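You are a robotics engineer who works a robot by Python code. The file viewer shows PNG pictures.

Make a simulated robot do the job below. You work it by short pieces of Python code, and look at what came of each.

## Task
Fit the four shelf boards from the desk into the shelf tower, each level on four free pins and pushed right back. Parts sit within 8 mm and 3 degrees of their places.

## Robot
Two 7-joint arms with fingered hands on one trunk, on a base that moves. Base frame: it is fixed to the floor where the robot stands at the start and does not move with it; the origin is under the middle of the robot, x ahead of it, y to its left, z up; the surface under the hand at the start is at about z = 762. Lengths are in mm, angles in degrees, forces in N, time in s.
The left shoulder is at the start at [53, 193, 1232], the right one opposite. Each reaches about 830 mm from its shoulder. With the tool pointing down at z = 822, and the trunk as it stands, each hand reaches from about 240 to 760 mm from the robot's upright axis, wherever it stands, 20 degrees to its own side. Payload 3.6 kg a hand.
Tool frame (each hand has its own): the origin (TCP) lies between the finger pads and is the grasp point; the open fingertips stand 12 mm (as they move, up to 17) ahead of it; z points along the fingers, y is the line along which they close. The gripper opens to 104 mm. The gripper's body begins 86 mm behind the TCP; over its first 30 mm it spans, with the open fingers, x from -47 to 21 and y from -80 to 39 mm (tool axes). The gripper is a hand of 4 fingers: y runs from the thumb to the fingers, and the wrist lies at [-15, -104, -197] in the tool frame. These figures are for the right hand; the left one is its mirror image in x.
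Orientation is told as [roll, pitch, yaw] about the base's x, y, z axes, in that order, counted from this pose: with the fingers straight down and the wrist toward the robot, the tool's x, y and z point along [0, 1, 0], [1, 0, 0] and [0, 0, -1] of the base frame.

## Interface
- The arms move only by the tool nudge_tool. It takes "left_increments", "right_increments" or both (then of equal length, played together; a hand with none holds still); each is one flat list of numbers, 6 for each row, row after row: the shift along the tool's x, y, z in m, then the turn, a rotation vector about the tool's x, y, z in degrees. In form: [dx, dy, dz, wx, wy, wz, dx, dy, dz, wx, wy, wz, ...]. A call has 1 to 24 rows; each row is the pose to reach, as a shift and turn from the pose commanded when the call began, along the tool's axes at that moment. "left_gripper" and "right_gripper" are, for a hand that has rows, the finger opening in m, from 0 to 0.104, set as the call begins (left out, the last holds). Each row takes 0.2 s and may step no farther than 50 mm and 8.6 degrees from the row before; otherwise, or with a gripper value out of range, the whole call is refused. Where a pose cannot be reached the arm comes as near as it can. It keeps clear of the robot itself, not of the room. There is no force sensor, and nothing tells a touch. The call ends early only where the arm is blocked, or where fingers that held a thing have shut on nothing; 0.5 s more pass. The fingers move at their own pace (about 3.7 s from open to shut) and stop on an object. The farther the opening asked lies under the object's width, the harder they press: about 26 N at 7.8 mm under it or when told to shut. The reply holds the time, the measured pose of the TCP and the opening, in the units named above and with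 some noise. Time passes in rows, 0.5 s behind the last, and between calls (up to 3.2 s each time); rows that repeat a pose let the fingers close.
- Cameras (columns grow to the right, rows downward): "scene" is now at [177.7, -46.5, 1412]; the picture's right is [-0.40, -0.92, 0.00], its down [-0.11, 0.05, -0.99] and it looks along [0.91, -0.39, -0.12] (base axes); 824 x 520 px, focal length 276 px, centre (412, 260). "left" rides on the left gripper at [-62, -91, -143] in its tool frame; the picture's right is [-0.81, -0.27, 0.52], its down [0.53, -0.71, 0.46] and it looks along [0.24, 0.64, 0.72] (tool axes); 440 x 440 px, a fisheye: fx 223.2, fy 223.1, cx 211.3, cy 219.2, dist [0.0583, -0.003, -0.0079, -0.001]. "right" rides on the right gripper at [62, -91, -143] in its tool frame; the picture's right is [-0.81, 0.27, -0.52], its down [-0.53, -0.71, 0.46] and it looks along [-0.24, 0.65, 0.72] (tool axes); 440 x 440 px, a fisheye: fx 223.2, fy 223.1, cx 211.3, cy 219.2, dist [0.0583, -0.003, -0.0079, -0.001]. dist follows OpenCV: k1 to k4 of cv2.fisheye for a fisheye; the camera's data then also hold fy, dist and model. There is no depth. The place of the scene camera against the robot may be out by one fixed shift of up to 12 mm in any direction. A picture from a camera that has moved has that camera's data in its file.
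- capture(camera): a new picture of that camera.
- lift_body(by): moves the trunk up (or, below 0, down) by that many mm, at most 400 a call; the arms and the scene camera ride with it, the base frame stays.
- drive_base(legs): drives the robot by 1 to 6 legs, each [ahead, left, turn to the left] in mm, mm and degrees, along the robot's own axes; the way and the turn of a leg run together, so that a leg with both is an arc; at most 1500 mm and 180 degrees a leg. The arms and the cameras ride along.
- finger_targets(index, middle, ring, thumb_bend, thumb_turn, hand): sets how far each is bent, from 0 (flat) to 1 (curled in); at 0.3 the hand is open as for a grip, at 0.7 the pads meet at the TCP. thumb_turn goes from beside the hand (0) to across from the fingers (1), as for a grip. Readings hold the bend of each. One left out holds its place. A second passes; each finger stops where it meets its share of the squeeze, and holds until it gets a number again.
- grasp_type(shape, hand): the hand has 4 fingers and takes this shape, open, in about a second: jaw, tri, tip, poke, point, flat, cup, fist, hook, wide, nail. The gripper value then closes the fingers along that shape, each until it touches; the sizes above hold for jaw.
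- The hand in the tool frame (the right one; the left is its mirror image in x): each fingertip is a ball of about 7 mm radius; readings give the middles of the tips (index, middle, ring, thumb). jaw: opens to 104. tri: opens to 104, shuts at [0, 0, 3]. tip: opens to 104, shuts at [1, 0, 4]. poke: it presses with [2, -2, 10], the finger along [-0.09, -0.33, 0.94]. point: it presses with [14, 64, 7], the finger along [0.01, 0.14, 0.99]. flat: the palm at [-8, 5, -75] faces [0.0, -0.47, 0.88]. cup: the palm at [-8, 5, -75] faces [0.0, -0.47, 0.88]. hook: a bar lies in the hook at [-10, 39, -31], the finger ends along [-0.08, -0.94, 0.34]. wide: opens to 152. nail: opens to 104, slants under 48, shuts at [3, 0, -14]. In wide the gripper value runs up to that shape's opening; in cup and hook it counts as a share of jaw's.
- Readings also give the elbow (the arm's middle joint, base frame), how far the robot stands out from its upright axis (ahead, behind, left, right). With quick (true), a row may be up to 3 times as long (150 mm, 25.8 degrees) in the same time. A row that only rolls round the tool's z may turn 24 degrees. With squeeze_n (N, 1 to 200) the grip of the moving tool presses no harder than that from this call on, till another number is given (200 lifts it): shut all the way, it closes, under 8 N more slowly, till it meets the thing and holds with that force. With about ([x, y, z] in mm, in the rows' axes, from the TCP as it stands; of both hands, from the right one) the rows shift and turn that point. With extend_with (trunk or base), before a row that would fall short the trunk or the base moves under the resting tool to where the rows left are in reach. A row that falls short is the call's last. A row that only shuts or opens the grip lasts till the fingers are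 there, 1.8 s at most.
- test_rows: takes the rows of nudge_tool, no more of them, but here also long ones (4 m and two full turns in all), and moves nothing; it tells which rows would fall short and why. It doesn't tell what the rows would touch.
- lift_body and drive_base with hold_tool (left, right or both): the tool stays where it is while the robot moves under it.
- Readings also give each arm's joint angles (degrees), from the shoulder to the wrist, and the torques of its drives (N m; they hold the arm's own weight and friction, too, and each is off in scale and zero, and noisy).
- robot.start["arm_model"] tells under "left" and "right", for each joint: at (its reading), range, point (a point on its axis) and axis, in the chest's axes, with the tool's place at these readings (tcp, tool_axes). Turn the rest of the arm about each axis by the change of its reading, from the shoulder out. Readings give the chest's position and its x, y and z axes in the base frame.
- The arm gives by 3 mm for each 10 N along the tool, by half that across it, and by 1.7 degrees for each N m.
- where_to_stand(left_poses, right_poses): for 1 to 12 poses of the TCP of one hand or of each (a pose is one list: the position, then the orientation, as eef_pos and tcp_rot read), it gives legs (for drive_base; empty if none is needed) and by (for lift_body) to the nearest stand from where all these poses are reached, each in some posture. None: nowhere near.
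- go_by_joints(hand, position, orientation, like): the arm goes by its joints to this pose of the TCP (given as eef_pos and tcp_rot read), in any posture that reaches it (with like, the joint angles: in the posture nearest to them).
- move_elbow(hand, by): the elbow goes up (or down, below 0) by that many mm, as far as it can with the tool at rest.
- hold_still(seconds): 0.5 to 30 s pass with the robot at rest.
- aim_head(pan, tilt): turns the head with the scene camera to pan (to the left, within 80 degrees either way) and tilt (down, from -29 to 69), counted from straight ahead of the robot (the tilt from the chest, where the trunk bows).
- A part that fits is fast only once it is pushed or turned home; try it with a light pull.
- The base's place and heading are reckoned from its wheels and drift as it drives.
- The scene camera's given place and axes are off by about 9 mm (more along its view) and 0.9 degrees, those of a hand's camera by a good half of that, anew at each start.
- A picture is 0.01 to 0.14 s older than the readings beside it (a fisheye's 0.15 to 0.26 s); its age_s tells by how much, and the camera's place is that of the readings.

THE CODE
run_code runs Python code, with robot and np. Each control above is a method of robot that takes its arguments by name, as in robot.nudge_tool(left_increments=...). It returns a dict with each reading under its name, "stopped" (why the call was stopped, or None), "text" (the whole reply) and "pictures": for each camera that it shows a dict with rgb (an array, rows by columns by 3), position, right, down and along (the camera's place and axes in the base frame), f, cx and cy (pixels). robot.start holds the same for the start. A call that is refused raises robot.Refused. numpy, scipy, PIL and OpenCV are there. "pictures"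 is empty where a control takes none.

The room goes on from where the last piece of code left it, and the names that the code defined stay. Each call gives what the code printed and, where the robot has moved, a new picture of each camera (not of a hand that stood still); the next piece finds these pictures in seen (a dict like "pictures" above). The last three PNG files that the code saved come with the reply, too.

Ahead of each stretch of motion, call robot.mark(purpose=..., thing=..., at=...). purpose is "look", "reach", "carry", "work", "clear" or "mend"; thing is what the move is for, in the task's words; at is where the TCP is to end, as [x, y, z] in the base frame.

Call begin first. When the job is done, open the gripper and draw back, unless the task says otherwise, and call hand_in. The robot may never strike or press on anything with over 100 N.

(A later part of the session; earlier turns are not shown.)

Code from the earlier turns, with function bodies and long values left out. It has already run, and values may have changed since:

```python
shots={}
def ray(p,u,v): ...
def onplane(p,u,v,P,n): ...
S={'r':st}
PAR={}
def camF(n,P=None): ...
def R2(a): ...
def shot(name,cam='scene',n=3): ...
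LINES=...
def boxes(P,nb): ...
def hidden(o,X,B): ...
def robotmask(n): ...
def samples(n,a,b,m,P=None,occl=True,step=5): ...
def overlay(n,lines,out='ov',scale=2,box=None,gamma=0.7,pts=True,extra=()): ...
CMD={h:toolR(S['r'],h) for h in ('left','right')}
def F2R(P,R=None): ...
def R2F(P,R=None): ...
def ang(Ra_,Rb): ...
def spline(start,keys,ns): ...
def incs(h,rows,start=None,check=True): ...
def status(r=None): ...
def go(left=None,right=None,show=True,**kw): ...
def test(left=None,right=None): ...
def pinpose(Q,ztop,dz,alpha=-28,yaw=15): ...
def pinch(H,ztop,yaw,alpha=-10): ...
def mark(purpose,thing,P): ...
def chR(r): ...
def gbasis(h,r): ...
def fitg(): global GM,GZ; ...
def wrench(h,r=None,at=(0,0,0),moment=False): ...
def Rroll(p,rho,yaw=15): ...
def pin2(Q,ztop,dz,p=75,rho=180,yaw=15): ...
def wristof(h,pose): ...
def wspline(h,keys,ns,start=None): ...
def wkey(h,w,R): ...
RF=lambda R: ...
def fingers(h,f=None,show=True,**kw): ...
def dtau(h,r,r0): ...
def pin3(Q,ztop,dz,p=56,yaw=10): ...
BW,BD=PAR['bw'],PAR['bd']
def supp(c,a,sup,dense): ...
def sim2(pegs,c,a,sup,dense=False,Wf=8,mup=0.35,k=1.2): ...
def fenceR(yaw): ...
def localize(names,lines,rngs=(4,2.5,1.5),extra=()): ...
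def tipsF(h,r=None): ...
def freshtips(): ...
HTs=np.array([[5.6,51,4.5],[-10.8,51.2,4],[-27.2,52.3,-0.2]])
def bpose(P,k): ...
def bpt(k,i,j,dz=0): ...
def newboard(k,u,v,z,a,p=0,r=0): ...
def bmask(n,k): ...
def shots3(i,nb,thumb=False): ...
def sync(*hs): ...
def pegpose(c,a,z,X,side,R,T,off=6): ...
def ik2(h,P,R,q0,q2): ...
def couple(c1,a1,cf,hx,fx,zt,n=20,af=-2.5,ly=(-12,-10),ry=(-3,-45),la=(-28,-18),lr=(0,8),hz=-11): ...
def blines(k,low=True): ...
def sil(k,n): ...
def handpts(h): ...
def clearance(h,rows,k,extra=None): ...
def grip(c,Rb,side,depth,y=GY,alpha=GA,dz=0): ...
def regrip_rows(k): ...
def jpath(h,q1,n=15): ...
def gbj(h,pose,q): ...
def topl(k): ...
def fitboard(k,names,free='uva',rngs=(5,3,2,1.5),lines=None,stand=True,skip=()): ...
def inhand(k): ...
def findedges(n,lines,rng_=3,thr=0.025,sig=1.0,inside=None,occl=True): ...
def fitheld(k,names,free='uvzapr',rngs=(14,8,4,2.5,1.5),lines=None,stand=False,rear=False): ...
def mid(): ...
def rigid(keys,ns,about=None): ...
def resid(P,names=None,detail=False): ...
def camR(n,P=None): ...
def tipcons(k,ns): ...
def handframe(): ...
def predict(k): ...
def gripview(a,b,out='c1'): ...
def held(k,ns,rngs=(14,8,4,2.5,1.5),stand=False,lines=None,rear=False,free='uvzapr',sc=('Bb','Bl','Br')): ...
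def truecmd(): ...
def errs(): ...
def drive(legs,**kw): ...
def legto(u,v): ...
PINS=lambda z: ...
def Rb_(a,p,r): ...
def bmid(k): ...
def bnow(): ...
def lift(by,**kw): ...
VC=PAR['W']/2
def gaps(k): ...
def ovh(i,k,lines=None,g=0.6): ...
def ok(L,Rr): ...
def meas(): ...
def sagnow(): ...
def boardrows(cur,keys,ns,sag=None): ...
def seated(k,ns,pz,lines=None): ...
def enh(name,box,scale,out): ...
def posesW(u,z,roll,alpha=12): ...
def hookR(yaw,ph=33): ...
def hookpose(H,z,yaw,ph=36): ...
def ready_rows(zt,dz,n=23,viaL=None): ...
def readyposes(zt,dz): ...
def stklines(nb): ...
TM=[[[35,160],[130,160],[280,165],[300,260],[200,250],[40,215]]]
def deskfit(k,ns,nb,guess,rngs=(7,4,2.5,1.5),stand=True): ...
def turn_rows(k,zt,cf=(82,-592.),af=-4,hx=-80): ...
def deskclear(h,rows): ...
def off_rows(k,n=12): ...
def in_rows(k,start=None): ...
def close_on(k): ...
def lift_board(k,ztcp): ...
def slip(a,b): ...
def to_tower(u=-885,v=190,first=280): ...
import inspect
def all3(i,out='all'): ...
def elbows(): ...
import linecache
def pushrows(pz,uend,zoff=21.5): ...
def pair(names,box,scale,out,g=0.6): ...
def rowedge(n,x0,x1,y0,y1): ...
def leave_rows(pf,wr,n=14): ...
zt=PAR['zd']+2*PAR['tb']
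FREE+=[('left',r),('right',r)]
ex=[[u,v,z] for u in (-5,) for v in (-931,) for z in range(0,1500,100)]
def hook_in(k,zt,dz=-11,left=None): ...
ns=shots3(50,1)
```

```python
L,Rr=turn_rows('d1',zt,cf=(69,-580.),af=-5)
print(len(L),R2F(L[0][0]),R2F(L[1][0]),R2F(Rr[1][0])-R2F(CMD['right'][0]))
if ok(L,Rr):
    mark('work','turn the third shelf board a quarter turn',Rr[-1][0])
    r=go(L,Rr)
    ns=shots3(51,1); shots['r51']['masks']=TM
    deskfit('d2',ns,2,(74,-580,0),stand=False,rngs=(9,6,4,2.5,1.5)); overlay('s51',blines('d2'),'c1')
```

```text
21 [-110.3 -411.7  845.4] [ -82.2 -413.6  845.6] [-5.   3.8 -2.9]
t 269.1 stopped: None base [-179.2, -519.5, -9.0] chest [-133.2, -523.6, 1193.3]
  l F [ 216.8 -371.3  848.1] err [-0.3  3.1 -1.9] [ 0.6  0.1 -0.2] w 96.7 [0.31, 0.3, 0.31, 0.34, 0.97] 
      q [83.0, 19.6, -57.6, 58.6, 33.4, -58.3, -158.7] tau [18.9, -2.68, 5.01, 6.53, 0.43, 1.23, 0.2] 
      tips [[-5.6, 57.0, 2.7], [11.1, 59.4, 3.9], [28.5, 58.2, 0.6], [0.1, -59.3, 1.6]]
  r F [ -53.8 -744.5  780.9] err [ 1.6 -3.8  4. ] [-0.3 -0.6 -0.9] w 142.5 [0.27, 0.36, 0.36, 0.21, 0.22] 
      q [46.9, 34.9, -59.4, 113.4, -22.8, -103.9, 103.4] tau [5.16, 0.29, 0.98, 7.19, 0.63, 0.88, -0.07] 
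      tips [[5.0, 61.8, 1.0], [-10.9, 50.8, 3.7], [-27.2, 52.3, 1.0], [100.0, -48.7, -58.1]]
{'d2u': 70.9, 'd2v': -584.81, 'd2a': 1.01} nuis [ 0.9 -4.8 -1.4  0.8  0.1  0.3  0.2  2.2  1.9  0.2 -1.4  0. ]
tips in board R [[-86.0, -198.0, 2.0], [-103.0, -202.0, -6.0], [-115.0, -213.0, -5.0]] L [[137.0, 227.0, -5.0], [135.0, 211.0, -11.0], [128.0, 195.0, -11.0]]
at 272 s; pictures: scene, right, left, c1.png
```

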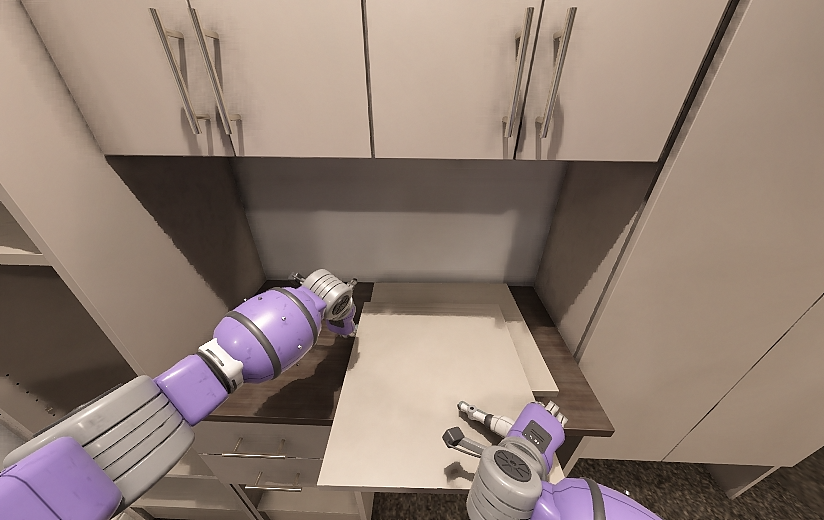

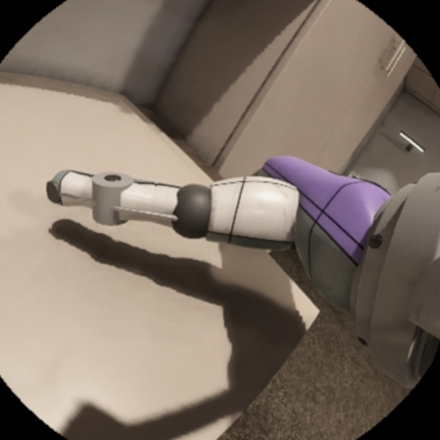

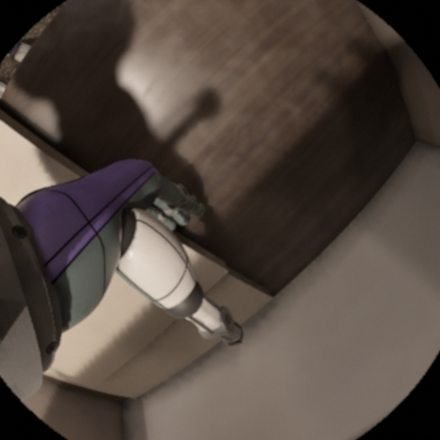

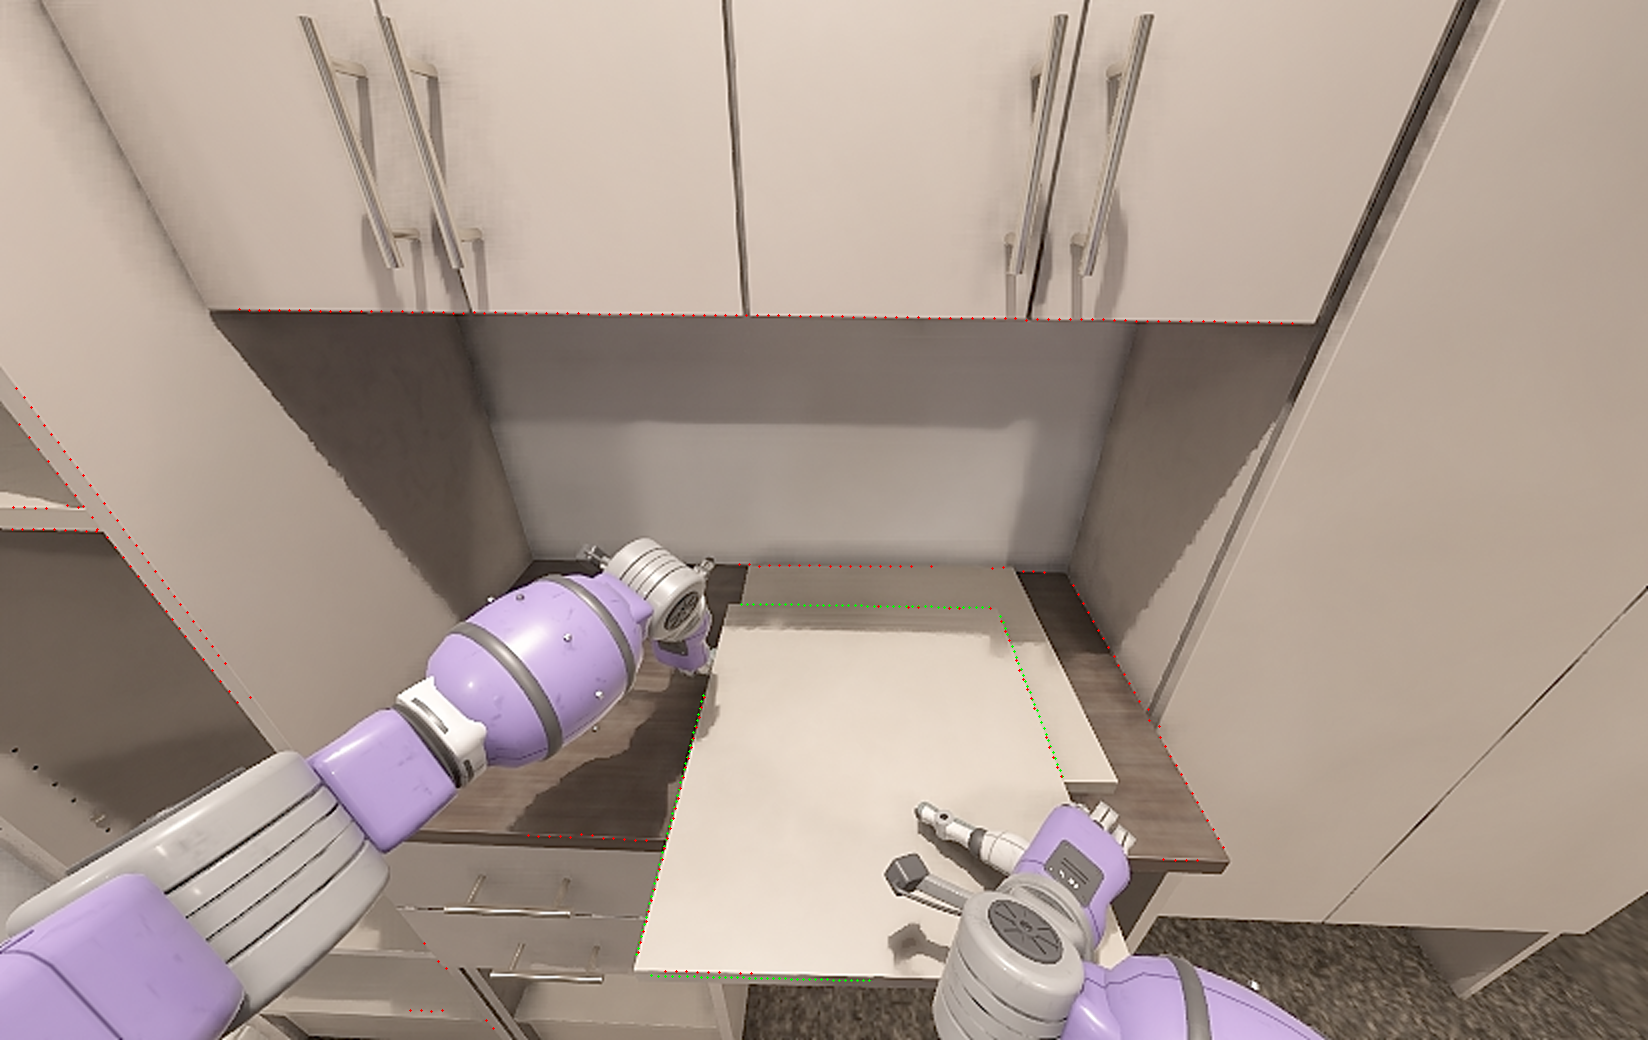

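```python
def showcode(ks):
  for k in ks:
    k='code%d'%k
    if k in linecache.cache:
        src=''.join(linecache.cache[k][2]); out=[];skip=False
        for l in src.split('\n'):
            if l.startswith('def '): skip=True; out.append(l[:40]+' ...'); continue
            if skip and (l.startswith(' ') or not l.strip()): continue
            skip=False; out.append(l)
        print('#####',k); print('\n'.join(out)[:1200])
showcode(range(76,84))
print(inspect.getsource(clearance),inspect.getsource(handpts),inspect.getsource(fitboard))
PAR['d2u']=74.5
L,Rr,preL,preR=off_rows('d2'); print(ok(L,Rr)); print(deskclear('left',L),deskclear('right',Rr))
```

```text
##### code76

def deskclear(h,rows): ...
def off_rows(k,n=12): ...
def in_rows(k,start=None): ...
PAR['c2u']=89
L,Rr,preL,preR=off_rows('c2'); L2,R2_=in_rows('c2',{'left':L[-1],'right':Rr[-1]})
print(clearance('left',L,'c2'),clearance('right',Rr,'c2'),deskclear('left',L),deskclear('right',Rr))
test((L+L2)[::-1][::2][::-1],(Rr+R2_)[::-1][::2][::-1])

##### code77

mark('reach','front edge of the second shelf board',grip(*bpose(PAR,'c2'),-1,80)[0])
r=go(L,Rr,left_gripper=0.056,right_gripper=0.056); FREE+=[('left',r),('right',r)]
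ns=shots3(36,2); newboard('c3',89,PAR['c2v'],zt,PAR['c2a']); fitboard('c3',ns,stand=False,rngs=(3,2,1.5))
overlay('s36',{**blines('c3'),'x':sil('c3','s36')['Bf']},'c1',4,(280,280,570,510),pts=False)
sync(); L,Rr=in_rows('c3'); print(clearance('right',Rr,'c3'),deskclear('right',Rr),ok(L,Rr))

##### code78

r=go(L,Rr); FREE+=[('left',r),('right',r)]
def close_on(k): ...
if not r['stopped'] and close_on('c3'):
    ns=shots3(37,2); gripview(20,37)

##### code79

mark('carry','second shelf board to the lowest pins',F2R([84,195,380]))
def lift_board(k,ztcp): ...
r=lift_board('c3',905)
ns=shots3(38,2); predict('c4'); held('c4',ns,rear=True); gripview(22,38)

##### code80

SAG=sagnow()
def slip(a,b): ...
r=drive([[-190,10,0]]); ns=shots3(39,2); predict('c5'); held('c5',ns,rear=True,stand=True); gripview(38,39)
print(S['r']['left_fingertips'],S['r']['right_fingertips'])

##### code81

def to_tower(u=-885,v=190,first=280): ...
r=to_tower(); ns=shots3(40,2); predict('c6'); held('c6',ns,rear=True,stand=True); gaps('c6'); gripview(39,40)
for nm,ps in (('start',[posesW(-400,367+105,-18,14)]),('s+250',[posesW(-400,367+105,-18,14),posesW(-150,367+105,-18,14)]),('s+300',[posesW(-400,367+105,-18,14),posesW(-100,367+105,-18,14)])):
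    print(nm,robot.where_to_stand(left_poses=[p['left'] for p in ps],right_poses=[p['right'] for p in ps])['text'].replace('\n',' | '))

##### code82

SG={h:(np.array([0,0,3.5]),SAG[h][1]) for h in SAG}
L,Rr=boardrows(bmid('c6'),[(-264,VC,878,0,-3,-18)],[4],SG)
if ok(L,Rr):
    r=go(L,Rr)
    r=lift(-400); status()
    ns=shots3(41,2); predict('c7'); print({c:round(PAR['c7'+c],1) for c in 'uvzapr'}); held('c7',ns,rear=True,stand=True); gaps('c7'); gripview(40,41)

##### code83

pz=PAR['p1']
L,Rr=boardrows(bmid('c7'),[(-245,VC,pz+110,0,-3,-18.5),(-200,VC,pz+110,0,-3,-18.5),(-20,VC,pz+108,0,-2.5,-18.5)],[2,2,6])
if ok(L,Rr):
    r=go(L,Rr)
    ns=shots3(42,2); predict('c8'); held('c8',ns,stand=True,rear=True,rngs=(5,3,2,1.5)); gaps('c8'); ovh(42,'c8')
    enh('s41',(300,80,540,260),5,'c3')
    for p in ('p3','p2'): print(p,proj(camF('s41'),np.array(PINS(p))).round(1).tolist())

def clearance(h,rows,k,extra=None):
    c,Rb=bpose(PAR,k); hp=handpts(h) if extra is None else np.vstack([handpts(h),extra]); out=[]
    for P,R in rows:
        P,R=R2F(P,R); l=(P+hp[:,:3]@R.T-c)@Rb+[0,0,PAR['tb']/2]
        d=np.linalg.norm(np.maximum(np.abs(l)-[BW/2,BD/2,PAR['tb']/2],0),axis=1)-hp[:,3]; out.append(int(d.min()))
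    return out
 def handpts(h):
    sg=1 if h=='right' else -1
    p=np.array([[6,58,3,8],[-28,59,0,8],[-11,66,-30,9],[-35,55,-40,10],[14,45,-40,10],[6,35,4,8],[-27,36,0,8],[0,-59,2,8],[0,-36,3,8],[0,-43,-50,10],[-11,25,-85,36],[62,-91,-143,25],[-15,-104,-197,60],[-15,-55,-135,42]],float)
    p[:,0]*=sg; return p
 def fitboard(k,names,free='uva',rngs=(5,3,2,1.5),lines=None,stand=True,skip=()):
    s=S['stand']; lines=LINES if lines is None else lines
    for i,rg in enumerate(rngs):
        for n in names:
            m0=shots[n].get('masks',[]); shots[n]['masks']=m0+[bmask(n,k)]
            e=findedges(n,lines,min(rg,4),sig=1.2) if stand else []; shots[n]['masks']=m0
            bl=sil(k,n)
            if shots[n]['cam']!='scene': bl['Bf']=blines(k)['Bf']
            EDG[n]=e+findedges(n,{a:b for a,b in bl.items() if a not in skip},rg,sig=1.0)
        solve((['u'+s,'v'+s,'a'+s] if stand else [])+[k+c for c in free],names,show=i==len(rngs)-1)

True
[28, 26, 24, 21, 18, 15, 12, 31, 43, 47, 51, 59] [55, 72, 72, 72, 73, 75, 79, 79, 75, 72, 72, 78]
at 274 s; pictures: scene
```

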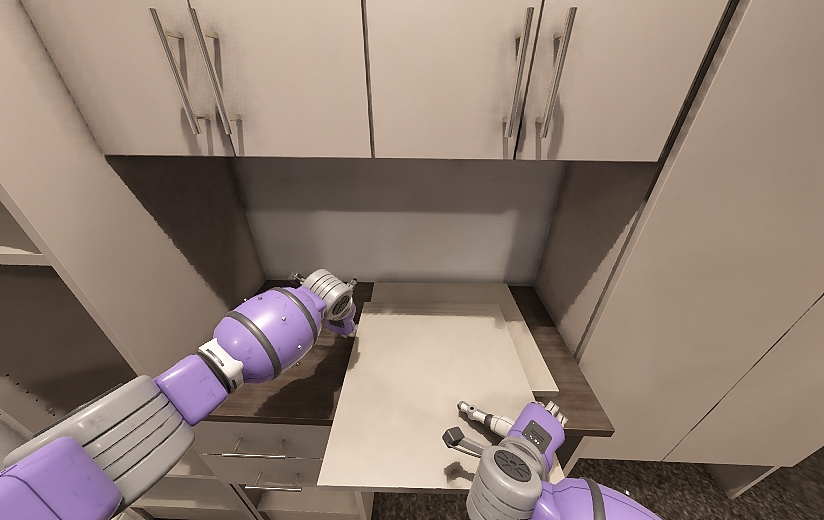

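```python
print('handle',onplane(camF('s47'),660,291,[-50,0,0],[1,0,0]),onplane(camF('s47'),703,291,[-50,0,0],[1,0,0]))
print(clearance('left',L,'d2'),clearance('right',Rr,'d2'))
mark('reach','front edge of the third shelf board',grip(*bpose(PAR,'d2'),-1,82)[0])
r=go(L,Rr,left_gripper=0.056,right_gripper=0.056); FREE+=[('left',r),('right',r)]
ns=shots3(52,1); newboard('d3',74.5,PAR['d2v'],zt,PAR['d2a']); fitboard('d3',ns,stand=False,rngs=(3,2,1.5))
overlay('s52',{**blines('d3'),'x':sil('d3','s52')['Bf']},'c1',4,(280,280,600,510),pts=False)
sync(); L,Rr=in_rows('d3'); print(clearance('right',Rr,'d3'),deskclear('right',Rr),deskclear('left',L),ok(L,Rr))
```

```text
handle [ -50.  -204.4  649.7] [ -50.  -272.5  650.1]
[15, 20, 23, 26, 27, 28, 27, 26, 24, 24, 27, 36] [-8, 12, 13, 13, 13, 12, 11, 18, 34, 52, 59, 67]
t 277.3 stopped: None base [-179.2, -519.5, -9.0] chest [-132.9, -523.6, 1193.6]
  l F [-103.7 -324.8  790.3] err [0.2 1.1 0.1] [-0.1  0.   0.1] w 56.1 [0.48, 0.48, 0.48, 0.49, 1.0] 
      q [18.3, 50.2, -47.5, 120.9, -36.7, -52.6, -96.0] tau [4.39, 5.9, 3.71, 5.63, -0.59, 0.02, 0.09] 
      tips [[-6.3, 35.1, 4.5], [11.2, 34.7, 3.6], [27.6, 35.7, -0.7], [0.4, -36.0, 3.0]]
  r F [-123.5 -874.2  817.3] err [-0.4  0.6  0.2] [0.  0.2 0. ] w 56.0 [0.48, 0.49, 0.48, 0.49, 1.0] 
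      q [42.0, 85.9, -68.3, 133.0, -24.6, -54.9, 79.1] tau [5.16, 15.76, 3.86, 3.74, -0.58, -0.13, 0.06] 
      tips [[6.3, 35.5, 4.4], [-11.4, 35.7, 3.5], [-27.0, 35.5, -0.3], [0.4, -35.9, 3.1]]
cost 44 n 231 d3u 74.41±0.26, d3v -584.77±0.34, d3a 1.21±0.10
Traceback (most recent call last):
  File "code111", line 7, in <module>
    sync(); L,Rr=in_rows('d3'); print(clearance('right',Rr,'d3'),deskclear('right',Rr),deskclear('left',L),ok(L,Rr))
                                                                                                           ~~^^^^^^
  File "code59", line 3, in ok
    t=robot.test_rows(left_increments=incs('left',L),right_increments=incs('right',Rr))
                                                                      ~~~~^^^^^^^^^^^^
  File "code17", line 21, in incs
    if check: assert np.linalg.norm(P-pp)<49.5 and ang(pr,R)<8.55,('step',h,np.linalg.norm(P-pp),ang(pr,R))
                     ^^^^^^^^^^^^^^^^^^^^^^^^^^^^^^^^^^^^^^^^^^^^
AssertionError: ('step', 'right', np.float64(3.1279216117813693), np.float64(8.586067855805897))
at 277 s; pictures: scene, right, left, c1.png
```

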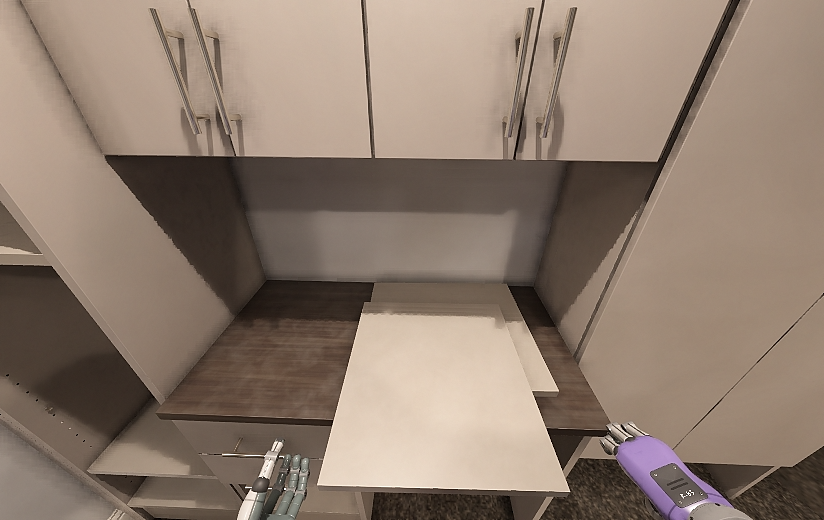

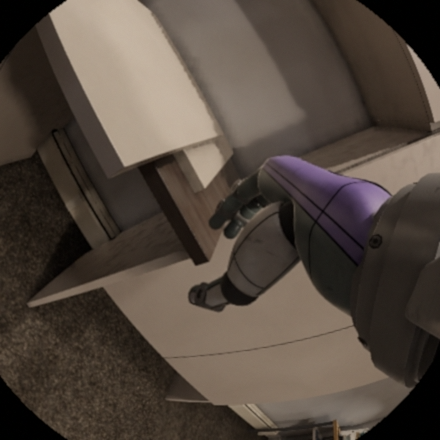

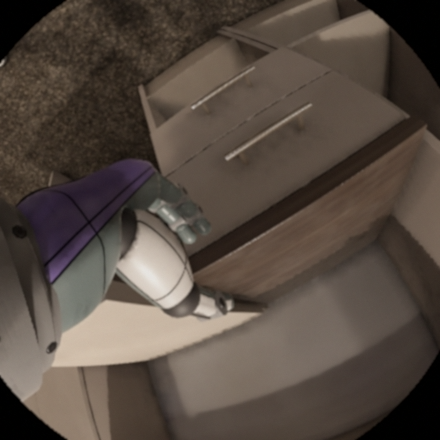

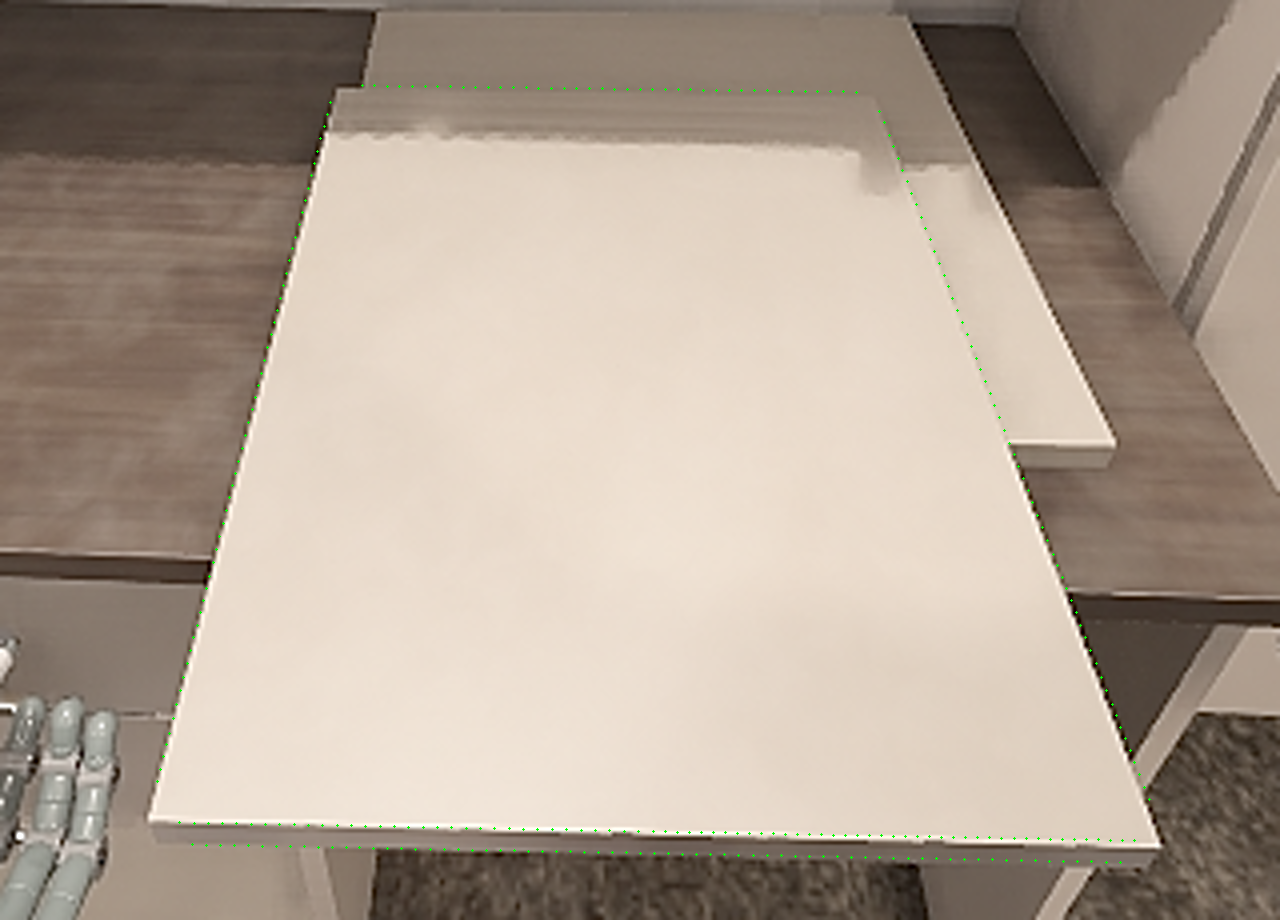

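```python
def in_rows(k,start=None):
    c,Rb=bpose(PAR,k); preR=grip(c,Rb,-1,45,268); st_=start or CMD
    w0=wristof('right',st_['right']);w3=wristof('right',preR)
    Rr=wspline('right',[wkey('right',(w0+w3)/2+[0,-15,15],RF(Rroll(32,75,-3))),preR,grip(c,Rb,-1,58)],[10,10,4],st_['right'])
    L=spline(st_['left'],[grip(c,Rb,1,48,200),grip(c,Rb,1,58)],[14,10])
    return L,Rr
def close_on(k,depth=82):
    c,Rb=bpose(PAR,k); sync()
    L=spline(CMD['left'],[grip(c,Rb,1,depth)],[3]); Rr=spline(CMD['right'],[grip(c,Rb,-1,depth)],[3])
    print(deskclear('left',L),deskclear('right',Rr))
    if not ok(L,Rr): return False
    r=go(L+L[-1:]*3,Rr+Rr[-1:]*3,left_gripper=0.014,right_gripper=0.014); print(wrench('left',moment=True),wrench('right',moment=True)); return True
L,Rr=in_rows('d3'); cl=clearance('right',Rr,'d3'); print(cl,clearance('left',L,'d3'),deskclear('right',Rr),deskclear('left',L))
if ok(L,Rr) and min(cl[:20])>5:
    r=go(L,Rr); FREE+=[('left',r),('right',r)]
    if not r['stopped'] and close_on('d3'):
        ns=shots3(53,1); gripview(37,53)
```

```text
[64, 61, 58, 56, 55, 52, 46, 40, 36, 32, 30, 29, 29, 30, 32, 34, 36, 39, 40, 41, 27, 5, 1, -2] [34, 32, 29, 26, 24, 21, 17, 15, 12, 9, 7, 6, 5, 5, 5, 4, 4, 3, 2, 1, 0, 0, -1, -2] [77, 76, 75, 74, 73, 71, 70, 69, 67, 66, 64, 62, 59, 55, 52, 50, 50, 51, 50, 49, 48, 46, 43, 39] [59, 59, 59, 59, 59, 58, 58, 58, 58, 57, 57, 57, 56, 56, 56, 55, 54, 53, 52, 50, 49, 48, 46, 44]
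t 282.7 stopped: None base [-179.2, -519.5, -9.0] chest [-131.5, -525.9, 1194.5]
  l F [ -89.2 -470.6  788.5] err [-0.5 -2.4 -1.7] [ 0.   0.  -0.3] w 56.1 [0.48, 0.48, 0.48, 0.49, 1.0] 
      q [25.8, 24.9, -56.7, 113.3, -41.7, -64.5, -108.8] tau [4.88, 0.75, 2.39, 6.72, -0.69, 0.26, 0.1] 
      tips [[-6.3, 35.1, 4.5], [11.2, 34.7, 3.6], [27.6, 35.7, -0.7], [0.4, -36.0, 3.0]]
  r F [ -82.2 -708.3  790.5] err [ 1.5 -0.2  0.3] [-0.2 -0.3 -0.2] w 56.0 [0.48, 0.49, 0.48, 0.49, 1.0] 
      q [50.1, 49.4, -85.2, 119.2, -34.1, -72.3, -81.0] tau [6.73, 7.32, 2.93, 6.27, -0.79, -0.07, -0.07] 
      tips [[6.3, 35.5, 4.4], [-11.4, 35.7, 3.5], [-27.0, 35.5, -0.3], [0.4, -35.9, 3.1]]
[37, 29, 20] [30, 23, 15]
t 284.4 stopped: None base [-179.2, -519.5, -9.0] chest [-132.0, -525.6, 1194.6]
  l F [ -66.5 -466.9  789.4] err [-1.7  0.8 -0.8] [ 0.3  0.6 -0.1] w 18.9 [0.65, 0.65, 0.65, 0.61, 1.0] 
      q [28.9, 24.3, -55.4, 111.6, -37.4, -64.1, -110.9] tau [7.33, -0.05, 3.43, 6.63, -1.1, 0.37, 0.2] 
      tips [[-6.3, 14.5, 2.9], [11.4, 14.9, 2.9], [26.8, 13.3, 0.1], [-1.0, -15.0, 1.0]]
  r F [ -62.7 -706.9  790.2] err [-3.   0.9  0. ] [-0.1  0.9  0. ] w 17.9 [0.65, 0.65, 0.65, 0.62, 1.0] 
      q [52.3, 49.2, -83.9, 117.5, -29.9, -69.7, -82.5] tau [8.5, 7.0, 4.03, 4.97, -0.87, 0.09, 0.12] 
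      tips [[5.8, 14.1, 3.7], [-10.9, 14.9, 3.0], [-27.0, 13.1, -0.4], [0.0, -15.1, 2.1]]
[-3.2 -0.4 -0.5  0.1  0.2 -0. ] [-3.5  2.7  0.  -0.4 -0.1 -0.6]
at 284 s; pictures: scene, right, left, c1.png
```

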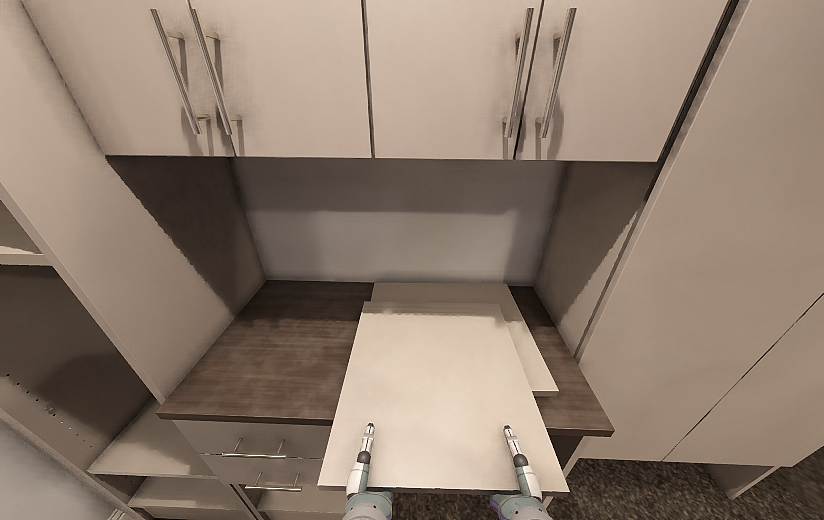

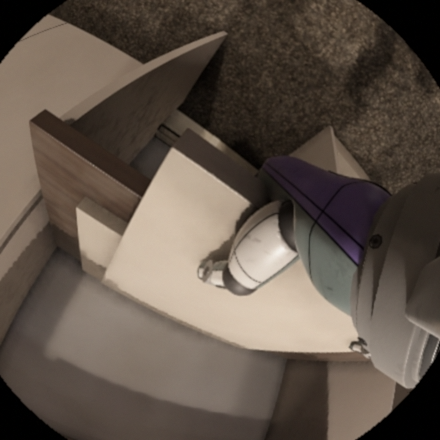

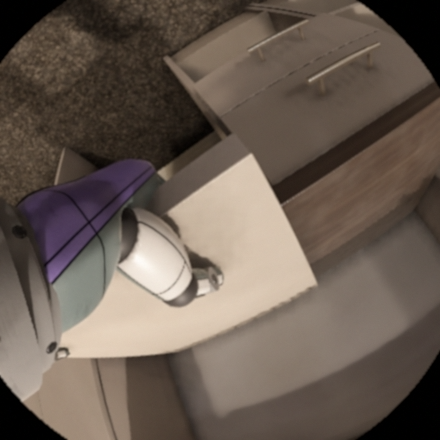

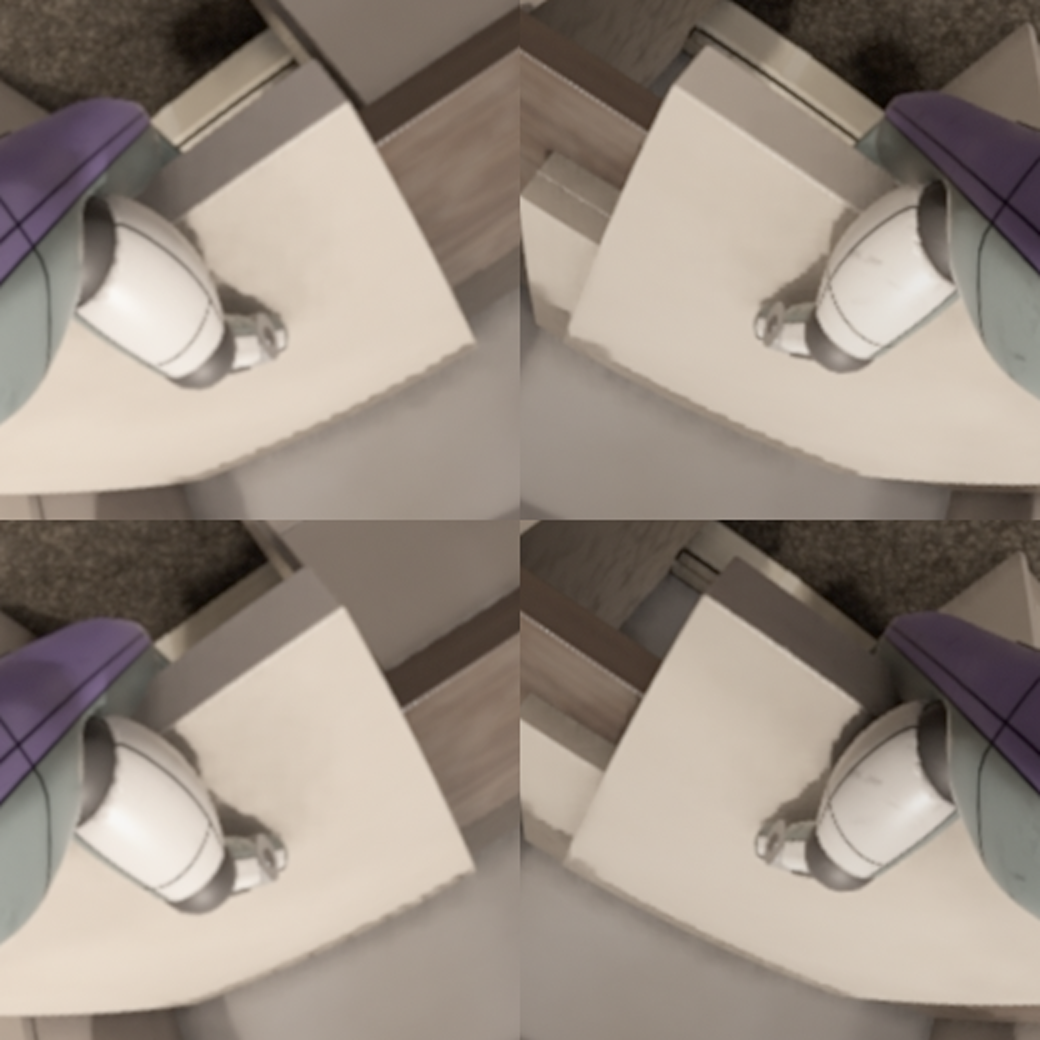

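```python
pz=PAR['p2']
mark('carry','third shelf board to the second-lowest pins',F2R([70,195,pz+14]))
r=lift_board('d3',915)
ns=shots3(54,1); predict('d4'); held('d4',ns,rear=True); gaps('d4'); gripview(38,54); elbows()
```

```text
t 287.3 stopped: None base [-179.2, -519.5, -9.0] chest [-130.5, -525.5, 1194.5]
  l F [ -57.3 -422.4  877.9] err [-0.9  2.3 -2.3] [ 0.6  1.8 -0.3] w 20.0 [0.6, 0.61, 0.62, 0.62, 1.0] 
      q [27.1, 35.6, -49.2, 126.2, -36.0, -56.6, -97.0] tau [12.02, 0.69, 7.01, 12.04, -3.9, 1.98, 0.05] 
      tips [[-5.9, 19.1, 4.8], [10.7, 18.5, 3.9], [26.5, 18.2, -0.5], [-1.1, -10.4, 1.0]]
  r F [ -52.  -655.4  947.2] err [ 3.2 -1.2 -2.6] [-0.5  2.7 -0.1] w 20.0 [0.61, 0.61, 0.62, 0.63, 1.0] 
      q [60.9, 40.1, -80.3, 134.7, -28.6, -97.9, -114.3] tau [13.06, 1.3, 6.03, 9.19, -4.04, 0.68, 0.37] 
      tips [[7.3, 18.3, 3.9], [-10.7, 19.4, 3.9], [-27.2, 17.8, 0.3], [0.3, -11.4, 0.7]]
{'d4u': 80.4, 'd4v': -530.96, 'd4z': 928.31, 'd4a': 1.85, 'd4p': -4.08, 'd4r': -17.03} nuis [ 4.   1.2 -1.   0.3  0.2 -0.2  4.   0.6  1.7 -0.2 -0.3  0.2]
  left TCP in board [ 85.2 121.4  -6.7] alpha 10.8
  right TCP in board [  88.1 -123.1   -6.3] alpha 10.0
 rear: u 298.0/301.9  gap left 728.5 right -714.7  underside z 868.6/981.7
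 front: u -138.0/-134.1  gap left 742.6 right -728.8  underside z 837.4/950.5
left_elbow [ 83.3 359.4 919.6] F [-449.7 -192.5  919.6]
right_elbow [ 216.  -367.   976.8] F [-293.8 -914.3  976.8]
at 287 s; pictures: scene, right, left, c1.png
```

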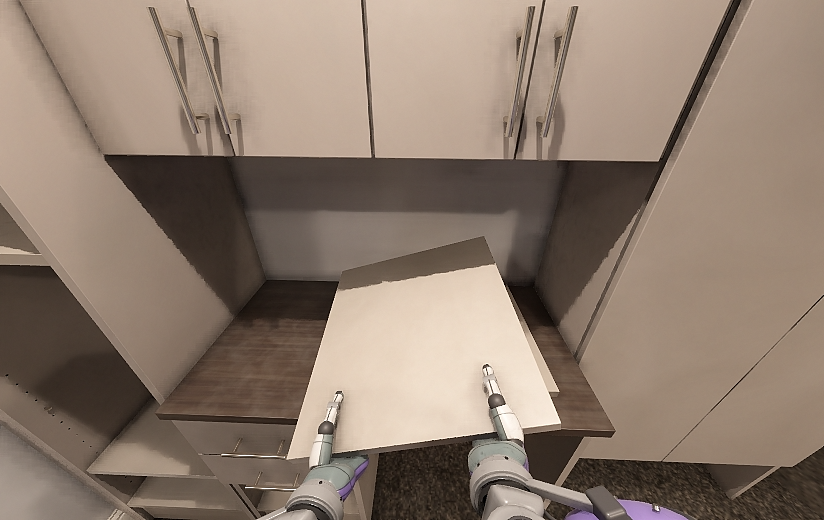

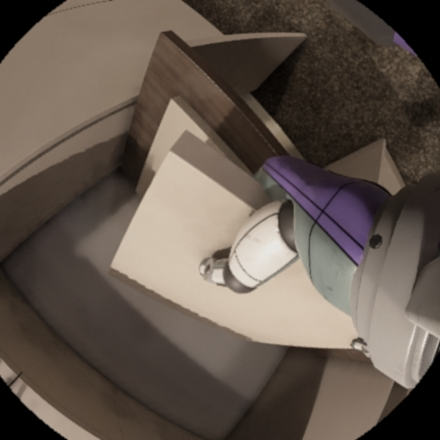

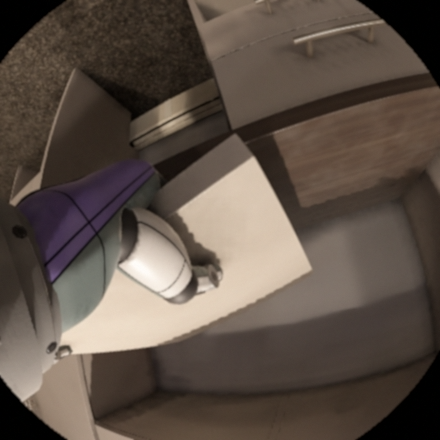

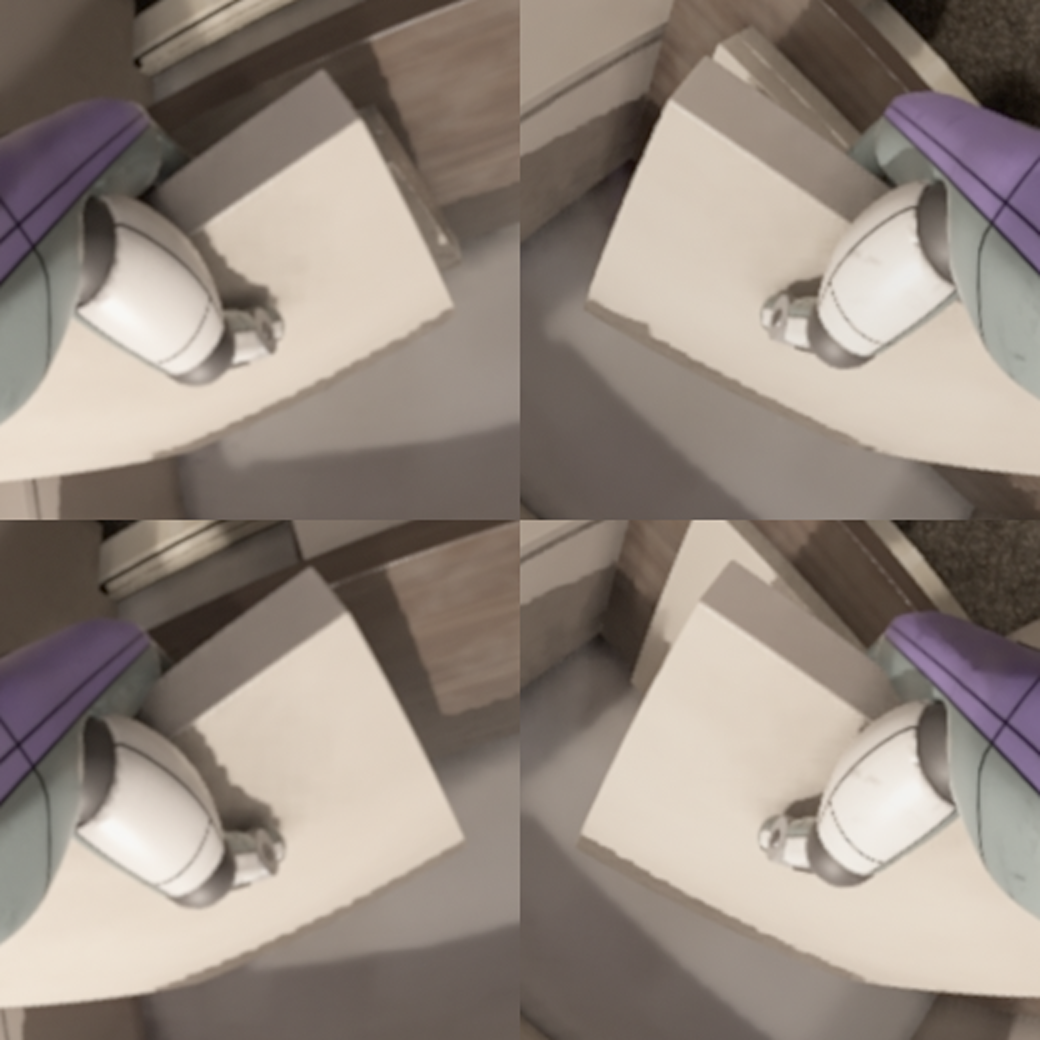

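```python
o1,d1=ray(camF('s42'),85,205); o2,d2=ray(camF('s40'),223,340)
t=np.linalg.lstsq(np.c_[d1,-d2],o2-o1,rcond=None)[0]; print('toy shelf corner',o1+d1*t[0],o2+d2*t[1])
SAG=sagnow()
r=to_tower(u=-885,v=188,first=270); ns=shots3(55,1); predict('d5'); held('d5',ns,rear=True,stand=True); gaps('d5'); gripview(54,55); elbows(); print(S['r']['stands out'])
for nm,ps in (('start',[posesW(-400,pz+105,-18,14)]),('s+250',[posesW(-400,pz+105,-18,14),posesW(-150,pz+105,-18,14)]),('s+300',[posesW(-400,pz+105,-18,14),posesW(-100,pz+105,-18,14)]),('end',[posesW(-400,pz+105,-18,14),posesW(-105,pz+15,0,6)])):
    print(nm,robot.where_to_stand(left_poses=[p['left'] for p in ps],right_poses=[p['right'] for p in ps])['text'].replace('\n',' | '))
```

```text
toy shelf corner [-197.1  699.   762.9] [-199.9  701.   762.2]
stand S10 [-890.0, 179.7, 1.7]
{'uS10': -890.3, 'vS10': 173.06, 'aS10': 1.48, 'd5u': -283.25, 'd5v': 189.79, 'd5z': 929.97, 'd5a': 2.33, 'd5p': -6.44, 'd5r': -17.22} nuis [ 1.   1.6 -4.3  0.1 -0.   0.2  0.5 -1.  -2.8 -0.2  0.   0. ]
  left TCP in board [ 80.9 122.4  -5.6] alpha 8.3
  right TCP in board [  80.7 -122.4   -6.4] alpha 7.6
 rear: u -64.9/-62.7  gap left 6.0 right 8.0  underside z 878.9/992.8
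 front: u -499.1/-496.9  gap left 23.7 right -9.7  underside z 829.8/943.7
left_elbow [ 90.6 355.9 918.9] F [-809.   531.2  918.9]
right_elbow [ 218.9 -374.1  974.2] F [-661.8 -195.2  974.2]
[489.0, 260.0, 431.0, 436.0]
start legs: [] | by: -100.0
s+250 legs: [] | by: -200.0
s+300 legs: [[75.0, -75.0, 0.0]] | by: -200.0
end legs: [[150.0, -75.0, 0.0]] | by: -200.0
at 294 s; pictures: scene, right, left, c1.png
```

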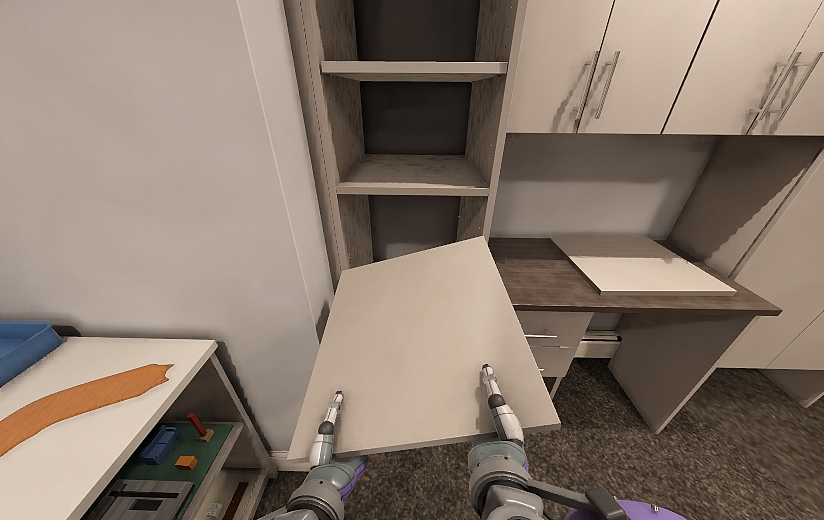

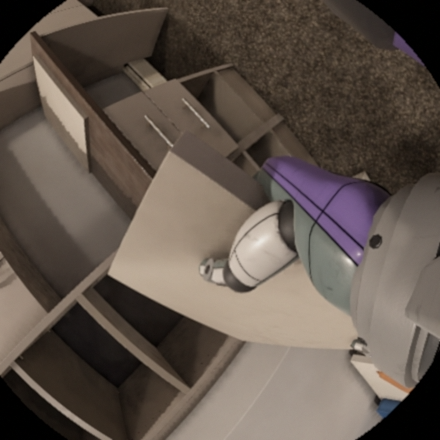

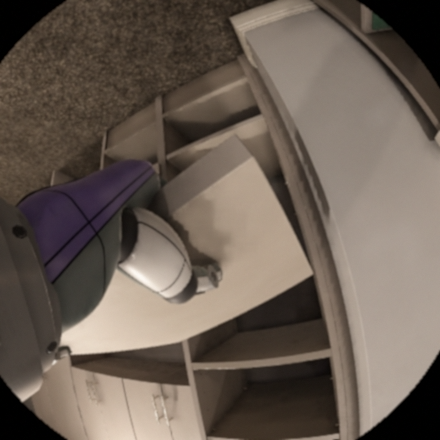

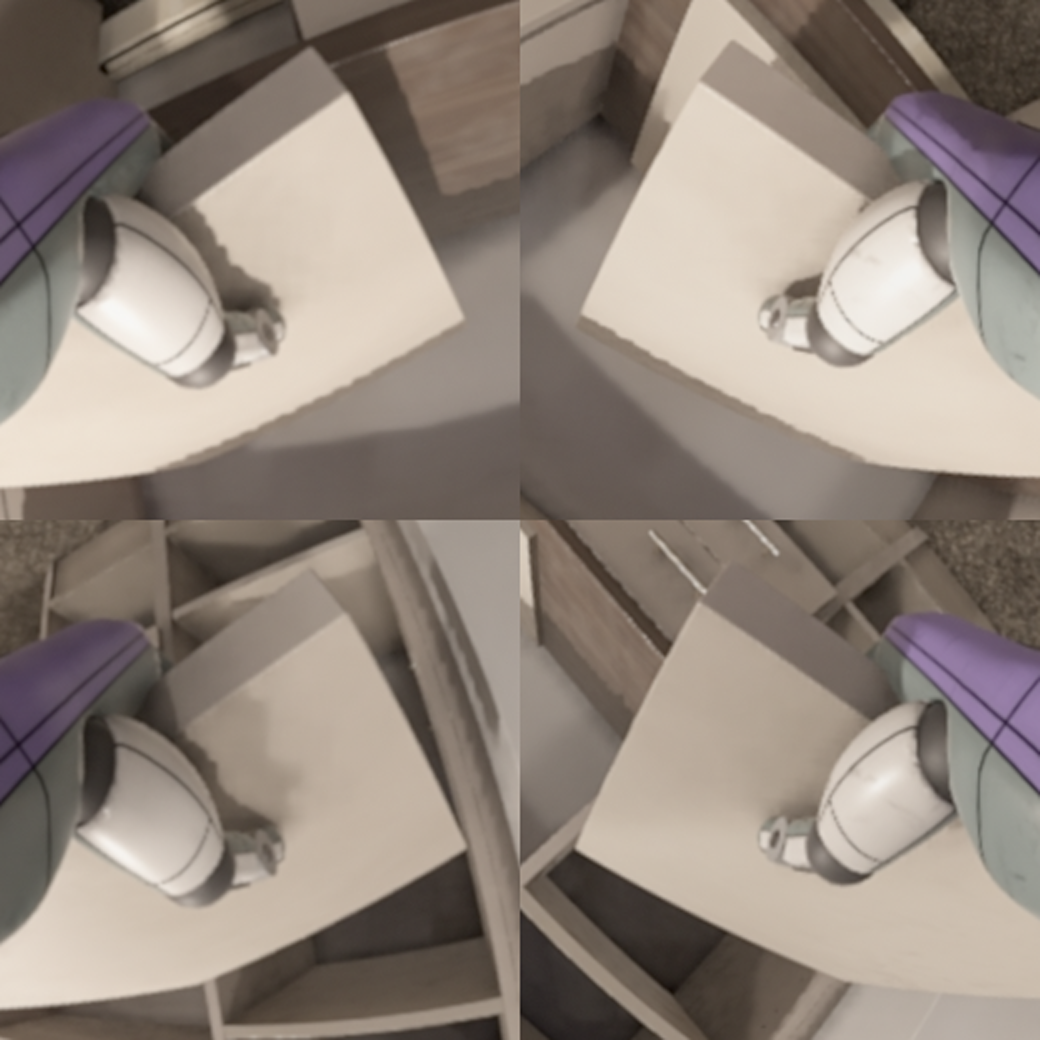

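```python
SG={h:(np.array([0,0,3.5]),SAG[h][1]) for h in SAG}
L,Rr=boardrows(bmid('d5'),[(-258,VC,925,0,-3,-18)],[4],SG)
if ok(L,Rr):
    r=go(L,Rr,show=False)
    r=lift(-190); status()
    ns=shots3(56,1); predict('d6'); print({c:round(PAR['d6'+c],1) for c in 'uvzapr'}); held('d6',ns,rear=True,stand=True); gaps('d6'); ovh(56,'d6'); elbows()
```

```text
trunk [-229.0, 308.0] chest [  88.4   -0.7 1013. ] pitch 38.0 out [514.0, 293.0, 454.0, 399.0]
t 299.3 stopped: None base [-403.3, 270.5, -9.1] chest [-316.1, 255.8, 1013.0]
  l F [-395.9  310.2  702.5] err [ 0.1 -0.5 -0.6] [ 0.6  1.  -0.2] w 21.3 [0.6, 0.61, 0.62, 0.63, 1.0] 
      q [37.2, 40.3, -46.7, 131.4, -28.7, -56.7, -99.6] tau [12.65, 2.07, 7.24, 12.28, -3.85, 2.58, 0.01] 
      tips [[-5.1, 19.3, 4.2], [9.9, 18.9, 3.8], [26.4, 18.6, -0.1], [-1.1, -10.4, 1.0]]
  r F [-398.1   79.6  776.3] err [ 0.5 -0.4  0.2] [-0.3  2.3  0. ] w 20.2 [0.61, 0.61, 0.62, 0.64, 1.0] 
      q [58.1, 30.6, -65.1, 136.8, -33.9, -100.1, -130.8] tau [10.85, 0.42, 4.1, 9.94, -3.24, 1.85, 0.32] 
      tips [[4.8, 18.7, 3.7], [-10.9, 19.0, 1.7], [-27.2, 19.0, 0.3], [0.6, -11.6, 1.4]]
{'u': -259.1, 'v': 198.4, 'z': 750.2, 'a': 0.6, 'p': -3.6, 'r': -18.1}
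{'uS10': -888.29, 'vS10': 175.33, 'aS10': 1.35, 'd6u': -255.57, 'd6v': 199.88, 'd6z': 749.83, 'd6a': 0.18, 'd6p': -2.95, 'd6r': -17.87} nuis [ 1.6  1.9 -2.5  0.   0.1  0.   6.8 -0.2 -0.9 -0.1  0.1  0.4]
  left TCP in board [ 80.2 121.4  -5.8] alpha 9.1
  right TCP in board [  85.9 -123.1   -5.6] alpha 8.1
 rear: u -33.7/-38.7  gap left 4.9 right 10.3  underside z 683.1/801.7
 front: u -470.5/-475.5  gap left 6.2 right 9.0  underside z 660.6/779.1
left_elbow [123.5 379.3 748. ] F [-773.8  557.4  748. ]
right_elbow [ 212.2 -328.7  738.4] F [-668.5 -148.3  738.4]
at 299 s; pictures: scene, right, left, c1.png, c2.png
```

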